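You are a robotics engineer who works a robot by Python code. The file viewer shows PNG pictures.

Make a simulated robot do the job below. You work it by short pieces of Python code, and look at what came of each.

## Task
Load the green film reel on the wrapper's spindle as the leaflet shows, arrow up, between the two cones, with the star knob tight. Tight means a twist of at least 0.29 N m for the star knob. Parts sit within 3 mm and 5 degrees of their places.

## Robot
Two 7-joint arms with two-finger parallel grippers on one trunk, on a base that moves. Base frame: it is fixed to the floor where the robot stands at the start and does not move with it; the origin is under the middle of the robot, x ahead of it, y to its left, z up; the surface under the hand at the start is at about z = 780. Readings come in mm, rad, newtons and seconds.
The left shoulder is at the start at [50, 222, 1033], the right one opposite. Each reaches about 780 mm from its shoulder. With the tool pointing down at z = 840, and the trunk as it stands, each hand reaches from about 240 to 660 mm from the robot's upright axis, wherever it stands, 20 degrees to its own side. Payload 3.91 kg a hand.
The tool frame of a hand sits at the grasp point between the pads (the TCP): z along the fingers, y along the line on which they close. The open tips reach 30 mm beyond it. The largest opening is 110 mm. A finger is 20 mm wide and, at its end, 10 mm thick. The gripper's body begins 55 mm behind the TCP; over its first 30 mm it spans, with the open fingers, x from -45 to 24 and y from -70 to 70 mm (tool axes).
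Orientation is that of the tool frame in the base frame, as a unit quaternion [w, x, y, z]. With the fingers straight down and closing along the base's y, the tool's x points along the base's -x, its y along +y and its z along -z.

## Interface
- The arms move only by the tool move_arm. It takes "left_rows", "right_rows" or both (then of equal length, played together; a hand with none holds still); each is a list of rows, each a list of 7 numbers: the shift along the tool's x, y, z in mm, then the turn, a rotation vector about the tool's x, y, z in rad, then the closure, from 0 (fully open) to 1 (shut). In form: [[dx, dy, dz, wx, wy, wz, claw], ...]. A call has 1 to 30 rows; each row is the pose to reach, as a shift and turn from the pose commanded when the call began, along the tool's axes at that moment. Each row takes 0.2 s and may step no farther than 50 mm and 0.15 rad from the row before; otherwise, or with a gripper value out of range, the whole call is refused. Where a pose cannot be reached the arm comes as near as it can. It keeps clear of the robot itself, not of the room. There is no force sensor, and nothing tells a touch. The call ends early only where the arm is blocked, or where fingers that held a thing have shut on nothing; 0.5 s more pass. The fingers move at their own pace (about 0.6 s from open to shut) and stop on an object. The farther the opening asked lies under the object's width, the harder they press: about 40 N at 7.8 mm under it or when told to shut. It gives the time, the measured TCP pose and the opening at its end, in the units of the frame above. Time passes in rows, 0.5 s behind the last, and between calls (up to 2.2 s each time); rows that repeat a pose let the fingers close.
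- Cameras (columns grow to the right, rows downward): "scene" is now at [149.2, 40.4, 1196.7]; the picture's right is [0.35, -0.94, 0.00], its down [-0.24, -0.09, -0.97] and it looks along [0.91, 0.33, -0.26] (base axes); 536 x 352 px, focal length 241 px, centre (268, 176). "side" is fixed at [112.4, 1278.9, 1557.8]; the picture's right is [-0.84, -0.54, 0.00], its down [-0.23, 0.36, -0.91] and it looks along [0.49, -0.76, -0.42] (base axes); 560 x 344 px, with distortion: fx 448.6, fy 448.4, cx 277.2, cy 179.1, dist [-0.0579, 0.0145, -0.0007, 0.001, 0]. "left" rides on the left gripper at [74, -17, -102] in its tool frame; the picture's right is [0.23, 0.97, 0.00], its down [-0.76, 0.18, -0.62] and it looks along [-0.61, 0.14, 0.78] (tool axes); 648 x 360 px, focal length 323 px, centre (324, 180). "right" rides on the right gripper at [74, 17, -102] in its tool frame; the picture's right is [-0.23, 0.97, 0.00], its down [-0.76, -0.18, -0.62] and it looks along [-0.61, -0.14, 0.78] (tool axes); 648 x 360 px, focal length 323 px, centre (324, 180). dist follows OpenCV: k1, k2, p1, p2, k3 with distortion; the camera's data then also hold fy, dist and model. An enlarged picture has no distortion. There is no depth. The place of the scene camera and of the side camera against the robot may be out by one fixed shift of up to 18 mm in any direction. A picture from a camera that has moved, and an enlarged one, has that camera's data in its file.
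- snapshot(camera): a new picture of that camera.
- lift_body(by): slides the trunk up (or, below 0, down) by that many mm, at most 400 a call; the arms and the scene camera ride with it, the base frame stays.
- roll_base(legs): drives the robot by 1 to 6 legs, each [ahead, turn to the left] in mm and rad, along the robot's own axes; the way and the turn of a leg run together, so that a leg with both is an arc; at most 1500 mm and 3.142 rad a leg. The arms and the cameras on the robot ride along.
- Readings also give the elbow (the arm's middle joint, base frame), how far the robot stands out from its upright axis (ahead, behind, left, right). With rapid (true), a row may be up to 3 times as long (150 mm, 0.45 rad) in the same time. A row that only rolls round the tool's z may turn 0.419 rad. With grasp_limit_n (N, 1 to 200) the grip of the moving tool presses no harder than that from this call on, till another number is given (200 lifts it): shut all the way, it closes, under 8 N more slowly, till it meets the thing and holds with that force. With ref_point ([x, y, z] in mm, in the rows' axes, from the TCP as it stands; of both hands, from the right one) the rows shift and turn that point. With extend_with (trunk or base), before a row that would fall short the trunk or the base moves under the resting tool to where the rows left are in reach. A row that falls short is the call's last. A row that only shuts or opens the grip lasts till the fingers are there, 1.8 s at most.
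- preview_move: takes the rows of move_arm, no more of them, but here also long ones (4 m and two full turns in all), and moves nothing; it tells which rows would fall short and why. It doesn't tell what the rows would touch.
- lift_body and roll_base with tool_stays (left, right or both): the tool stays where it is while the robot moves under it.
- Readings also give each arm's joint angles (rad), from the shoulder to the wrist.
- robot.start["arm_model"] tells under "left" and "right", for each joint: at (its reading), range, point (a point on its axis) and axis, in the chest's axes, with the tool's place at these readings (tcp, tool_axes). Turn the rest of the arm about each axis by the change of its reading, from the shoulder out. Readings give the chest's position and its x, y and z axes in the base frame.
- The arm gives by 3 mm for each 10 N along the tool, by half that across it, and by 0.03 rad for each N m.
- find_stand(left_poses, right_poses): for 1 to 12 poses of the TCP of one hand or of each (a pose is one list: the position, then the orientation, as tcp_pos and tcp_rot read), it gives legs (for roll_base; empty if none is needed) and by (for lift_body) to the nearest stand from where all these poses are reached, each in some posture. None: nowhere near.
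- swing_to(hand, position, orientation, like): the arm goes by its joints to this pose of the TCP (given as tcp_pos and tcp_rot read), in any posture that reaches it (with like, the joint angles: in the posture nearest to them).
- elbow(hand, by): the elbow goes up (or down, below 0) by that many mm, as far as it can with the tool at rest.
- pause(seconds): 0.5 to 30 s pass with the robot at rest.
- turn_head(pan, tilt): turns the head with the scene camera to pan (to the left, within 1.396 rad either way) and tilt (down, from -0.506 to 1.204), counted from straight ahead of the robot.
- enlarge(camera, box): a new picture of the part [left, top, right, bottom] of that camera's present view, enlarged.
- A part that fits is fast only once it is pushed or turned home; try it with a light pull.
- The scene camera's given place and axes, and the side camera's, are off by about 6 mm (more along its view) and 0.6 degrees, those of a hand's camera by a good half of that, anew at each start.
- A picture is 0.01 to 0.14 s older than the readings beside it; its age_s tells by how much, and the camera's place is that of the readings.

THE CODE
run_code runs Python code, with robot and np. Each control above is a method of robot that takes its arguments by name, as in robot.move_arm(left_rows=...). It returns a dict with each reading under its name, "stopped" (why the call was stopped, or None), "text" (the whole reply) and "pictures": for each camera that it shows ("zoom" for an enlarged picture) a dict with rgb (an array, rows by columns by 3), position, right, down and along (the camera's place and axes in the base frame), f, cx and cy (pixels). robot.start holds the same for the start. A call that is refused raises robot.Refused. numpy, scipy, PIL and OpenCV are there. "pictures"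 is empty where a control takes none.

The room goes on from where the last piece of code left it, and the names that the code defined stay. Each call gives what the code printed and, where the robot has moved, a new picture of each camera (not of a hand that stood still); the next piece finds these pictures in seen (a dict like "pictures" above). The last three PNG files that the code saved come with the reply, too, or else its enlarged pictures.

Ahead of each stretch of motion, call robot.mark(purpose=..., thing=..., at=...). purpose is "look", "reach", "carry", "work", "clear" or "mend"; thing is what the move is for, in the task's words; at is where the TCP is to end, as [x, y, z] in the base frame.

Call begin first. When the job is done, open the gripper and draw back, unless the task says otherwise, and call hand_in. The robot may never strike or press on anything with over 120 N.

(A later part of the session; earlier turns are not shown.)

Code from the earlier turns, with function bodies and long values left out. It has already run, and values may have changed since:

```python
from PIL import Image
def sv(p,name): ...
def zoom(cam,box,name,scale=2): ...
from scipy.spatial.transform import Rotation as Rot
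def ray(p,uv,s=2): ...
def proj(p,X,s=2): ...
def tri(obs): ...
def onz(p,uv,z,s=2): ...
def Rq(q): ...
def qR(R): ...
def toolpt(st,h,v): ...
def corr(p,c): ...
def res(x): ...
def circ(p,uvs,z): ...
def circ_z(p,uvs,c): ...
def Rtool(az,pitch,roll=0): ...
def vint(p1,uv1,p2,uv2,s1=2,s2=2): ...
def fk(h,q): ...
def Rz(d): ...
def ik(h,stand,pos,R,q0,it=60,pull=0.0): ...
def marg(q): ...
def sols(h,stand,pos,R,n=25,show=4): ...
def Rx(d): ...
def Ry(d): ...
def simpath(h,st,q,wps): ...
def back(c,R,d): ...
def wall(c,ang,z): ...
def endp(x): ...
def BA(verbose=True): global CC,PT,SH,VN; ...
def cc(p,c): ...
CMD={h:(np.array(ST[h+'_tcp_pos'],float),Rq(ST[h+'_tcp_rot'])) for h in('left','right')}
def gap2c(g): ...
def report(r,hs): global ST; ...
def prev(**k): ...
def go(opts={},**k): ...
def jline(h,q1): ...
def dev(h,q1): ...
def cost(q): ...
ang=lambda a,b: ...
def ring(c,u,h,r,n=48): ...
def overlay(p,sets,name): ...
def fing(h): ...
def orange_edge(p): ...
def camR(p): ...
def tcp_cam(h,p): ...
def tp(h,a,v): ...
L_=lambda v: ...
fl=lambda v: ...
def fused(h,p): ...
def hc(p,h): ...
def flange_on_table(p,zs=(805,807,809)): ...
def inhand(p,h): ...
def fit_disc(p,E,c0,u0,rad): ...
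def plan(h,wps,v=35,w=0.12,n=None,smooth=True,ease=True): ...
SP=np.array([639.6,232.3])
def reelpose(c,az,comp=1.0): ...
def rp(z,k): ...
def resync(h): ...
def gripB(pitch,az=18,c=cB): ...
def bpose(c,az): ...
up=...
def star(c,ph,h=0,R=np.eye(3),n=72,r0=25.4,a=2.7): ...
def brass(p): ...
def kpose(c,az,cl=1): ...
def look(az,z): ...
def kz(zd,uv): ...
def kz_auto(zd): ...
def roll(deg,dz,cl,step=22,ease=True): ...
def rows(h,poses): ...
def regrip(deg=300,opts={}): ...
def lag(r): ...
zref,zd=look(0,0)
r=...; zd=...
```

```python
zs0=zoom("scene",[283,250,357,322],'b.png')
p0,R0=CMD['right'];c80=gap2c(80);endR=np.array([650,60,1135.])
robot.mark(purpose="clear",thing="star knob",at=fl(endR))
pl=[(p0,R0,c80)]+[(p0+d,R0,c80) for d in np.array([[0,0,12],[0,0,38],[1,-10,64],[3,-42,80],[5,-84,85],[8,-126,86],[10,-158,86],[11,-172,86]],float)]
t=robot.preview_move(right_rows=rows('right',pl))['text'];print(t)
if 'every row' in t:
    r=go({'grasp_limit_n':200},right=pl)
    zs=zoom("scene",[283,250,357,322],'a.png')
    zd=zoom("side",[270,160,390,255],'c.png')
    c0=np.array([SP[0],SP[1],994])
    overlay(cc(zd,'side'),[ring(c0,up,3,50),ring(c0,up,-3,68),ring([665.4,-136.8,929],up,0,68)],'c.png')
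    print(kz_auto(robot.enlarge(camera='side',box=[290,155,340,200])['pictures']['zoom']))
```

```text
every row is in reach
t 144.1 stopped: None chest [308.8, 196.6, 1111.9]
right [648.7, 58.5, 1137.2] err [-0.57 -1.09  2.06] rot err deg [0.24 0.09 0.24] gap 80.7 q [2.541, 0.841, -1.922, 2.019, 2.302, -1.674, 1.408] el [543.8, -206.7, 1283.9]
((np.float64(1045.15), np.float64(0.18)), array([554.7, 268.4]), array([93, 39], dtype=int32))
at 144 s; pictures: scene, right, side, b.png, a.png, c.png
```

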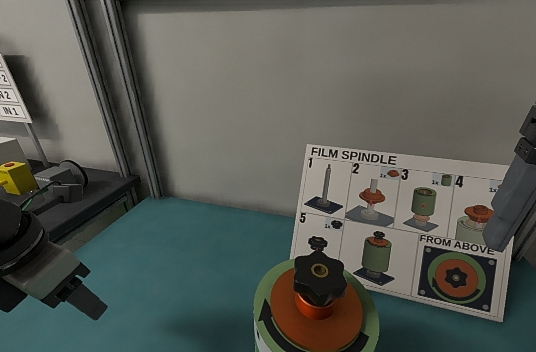

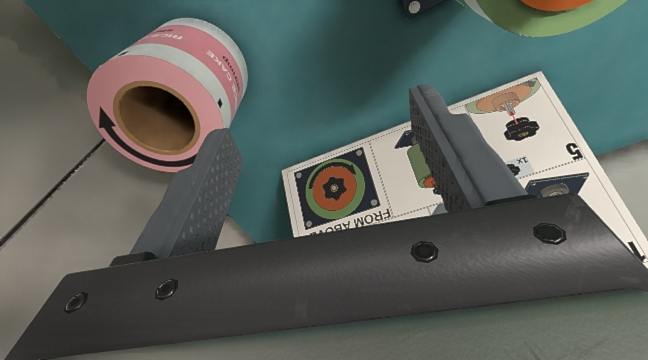

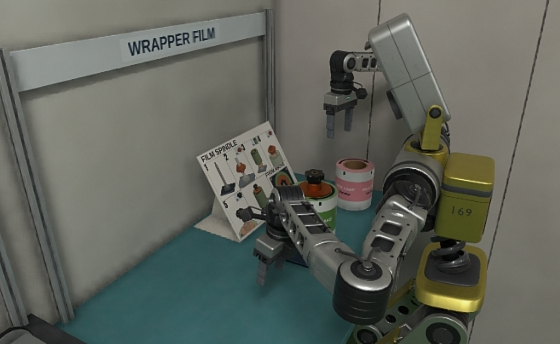

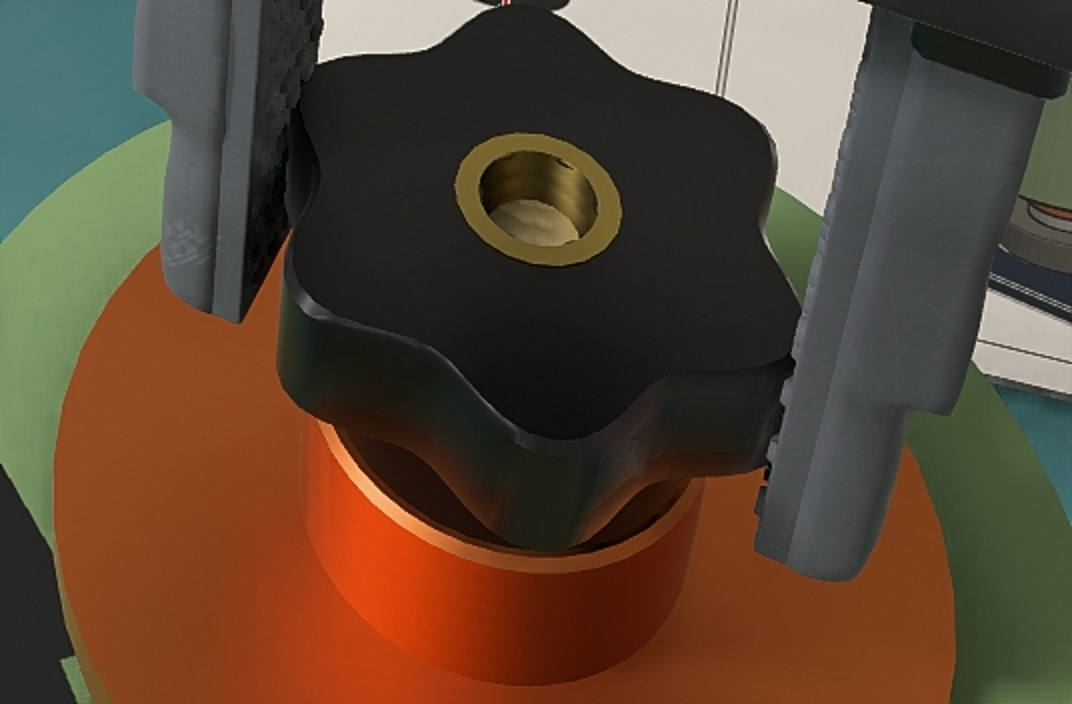

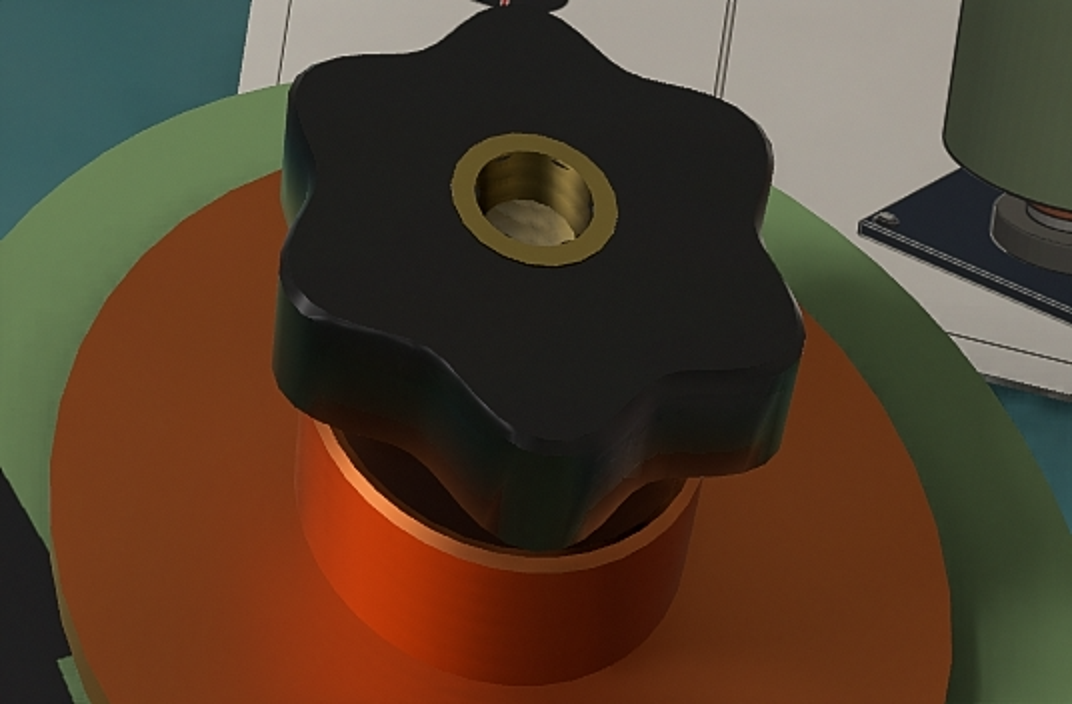

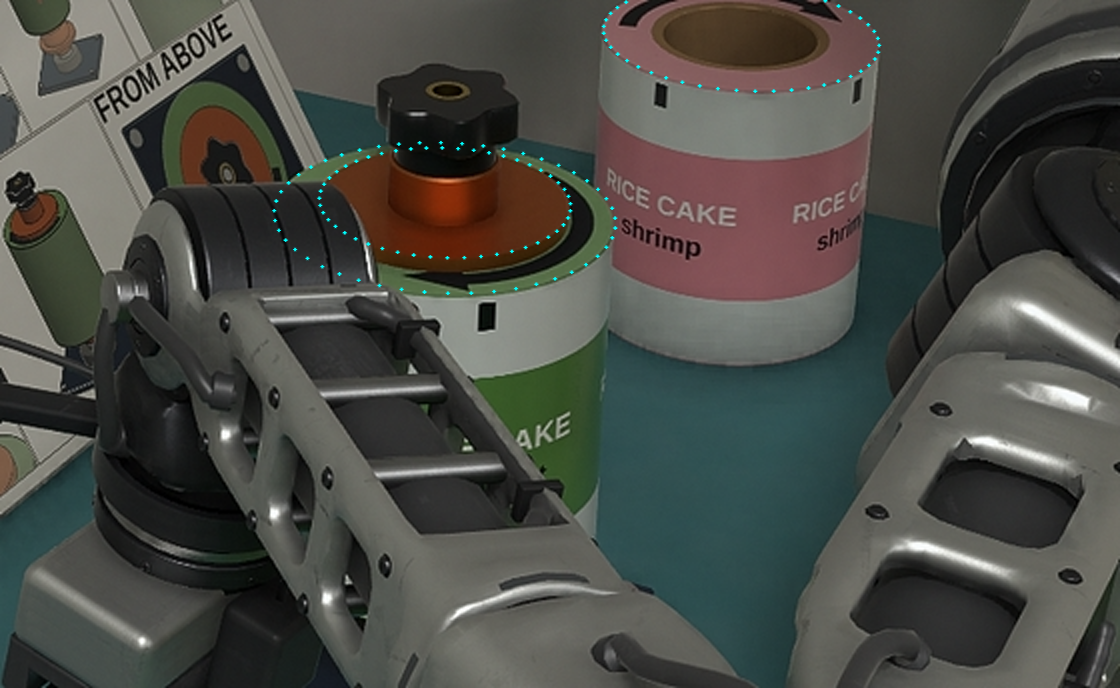

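Request:
hand_in()

```text
Handed in.
```

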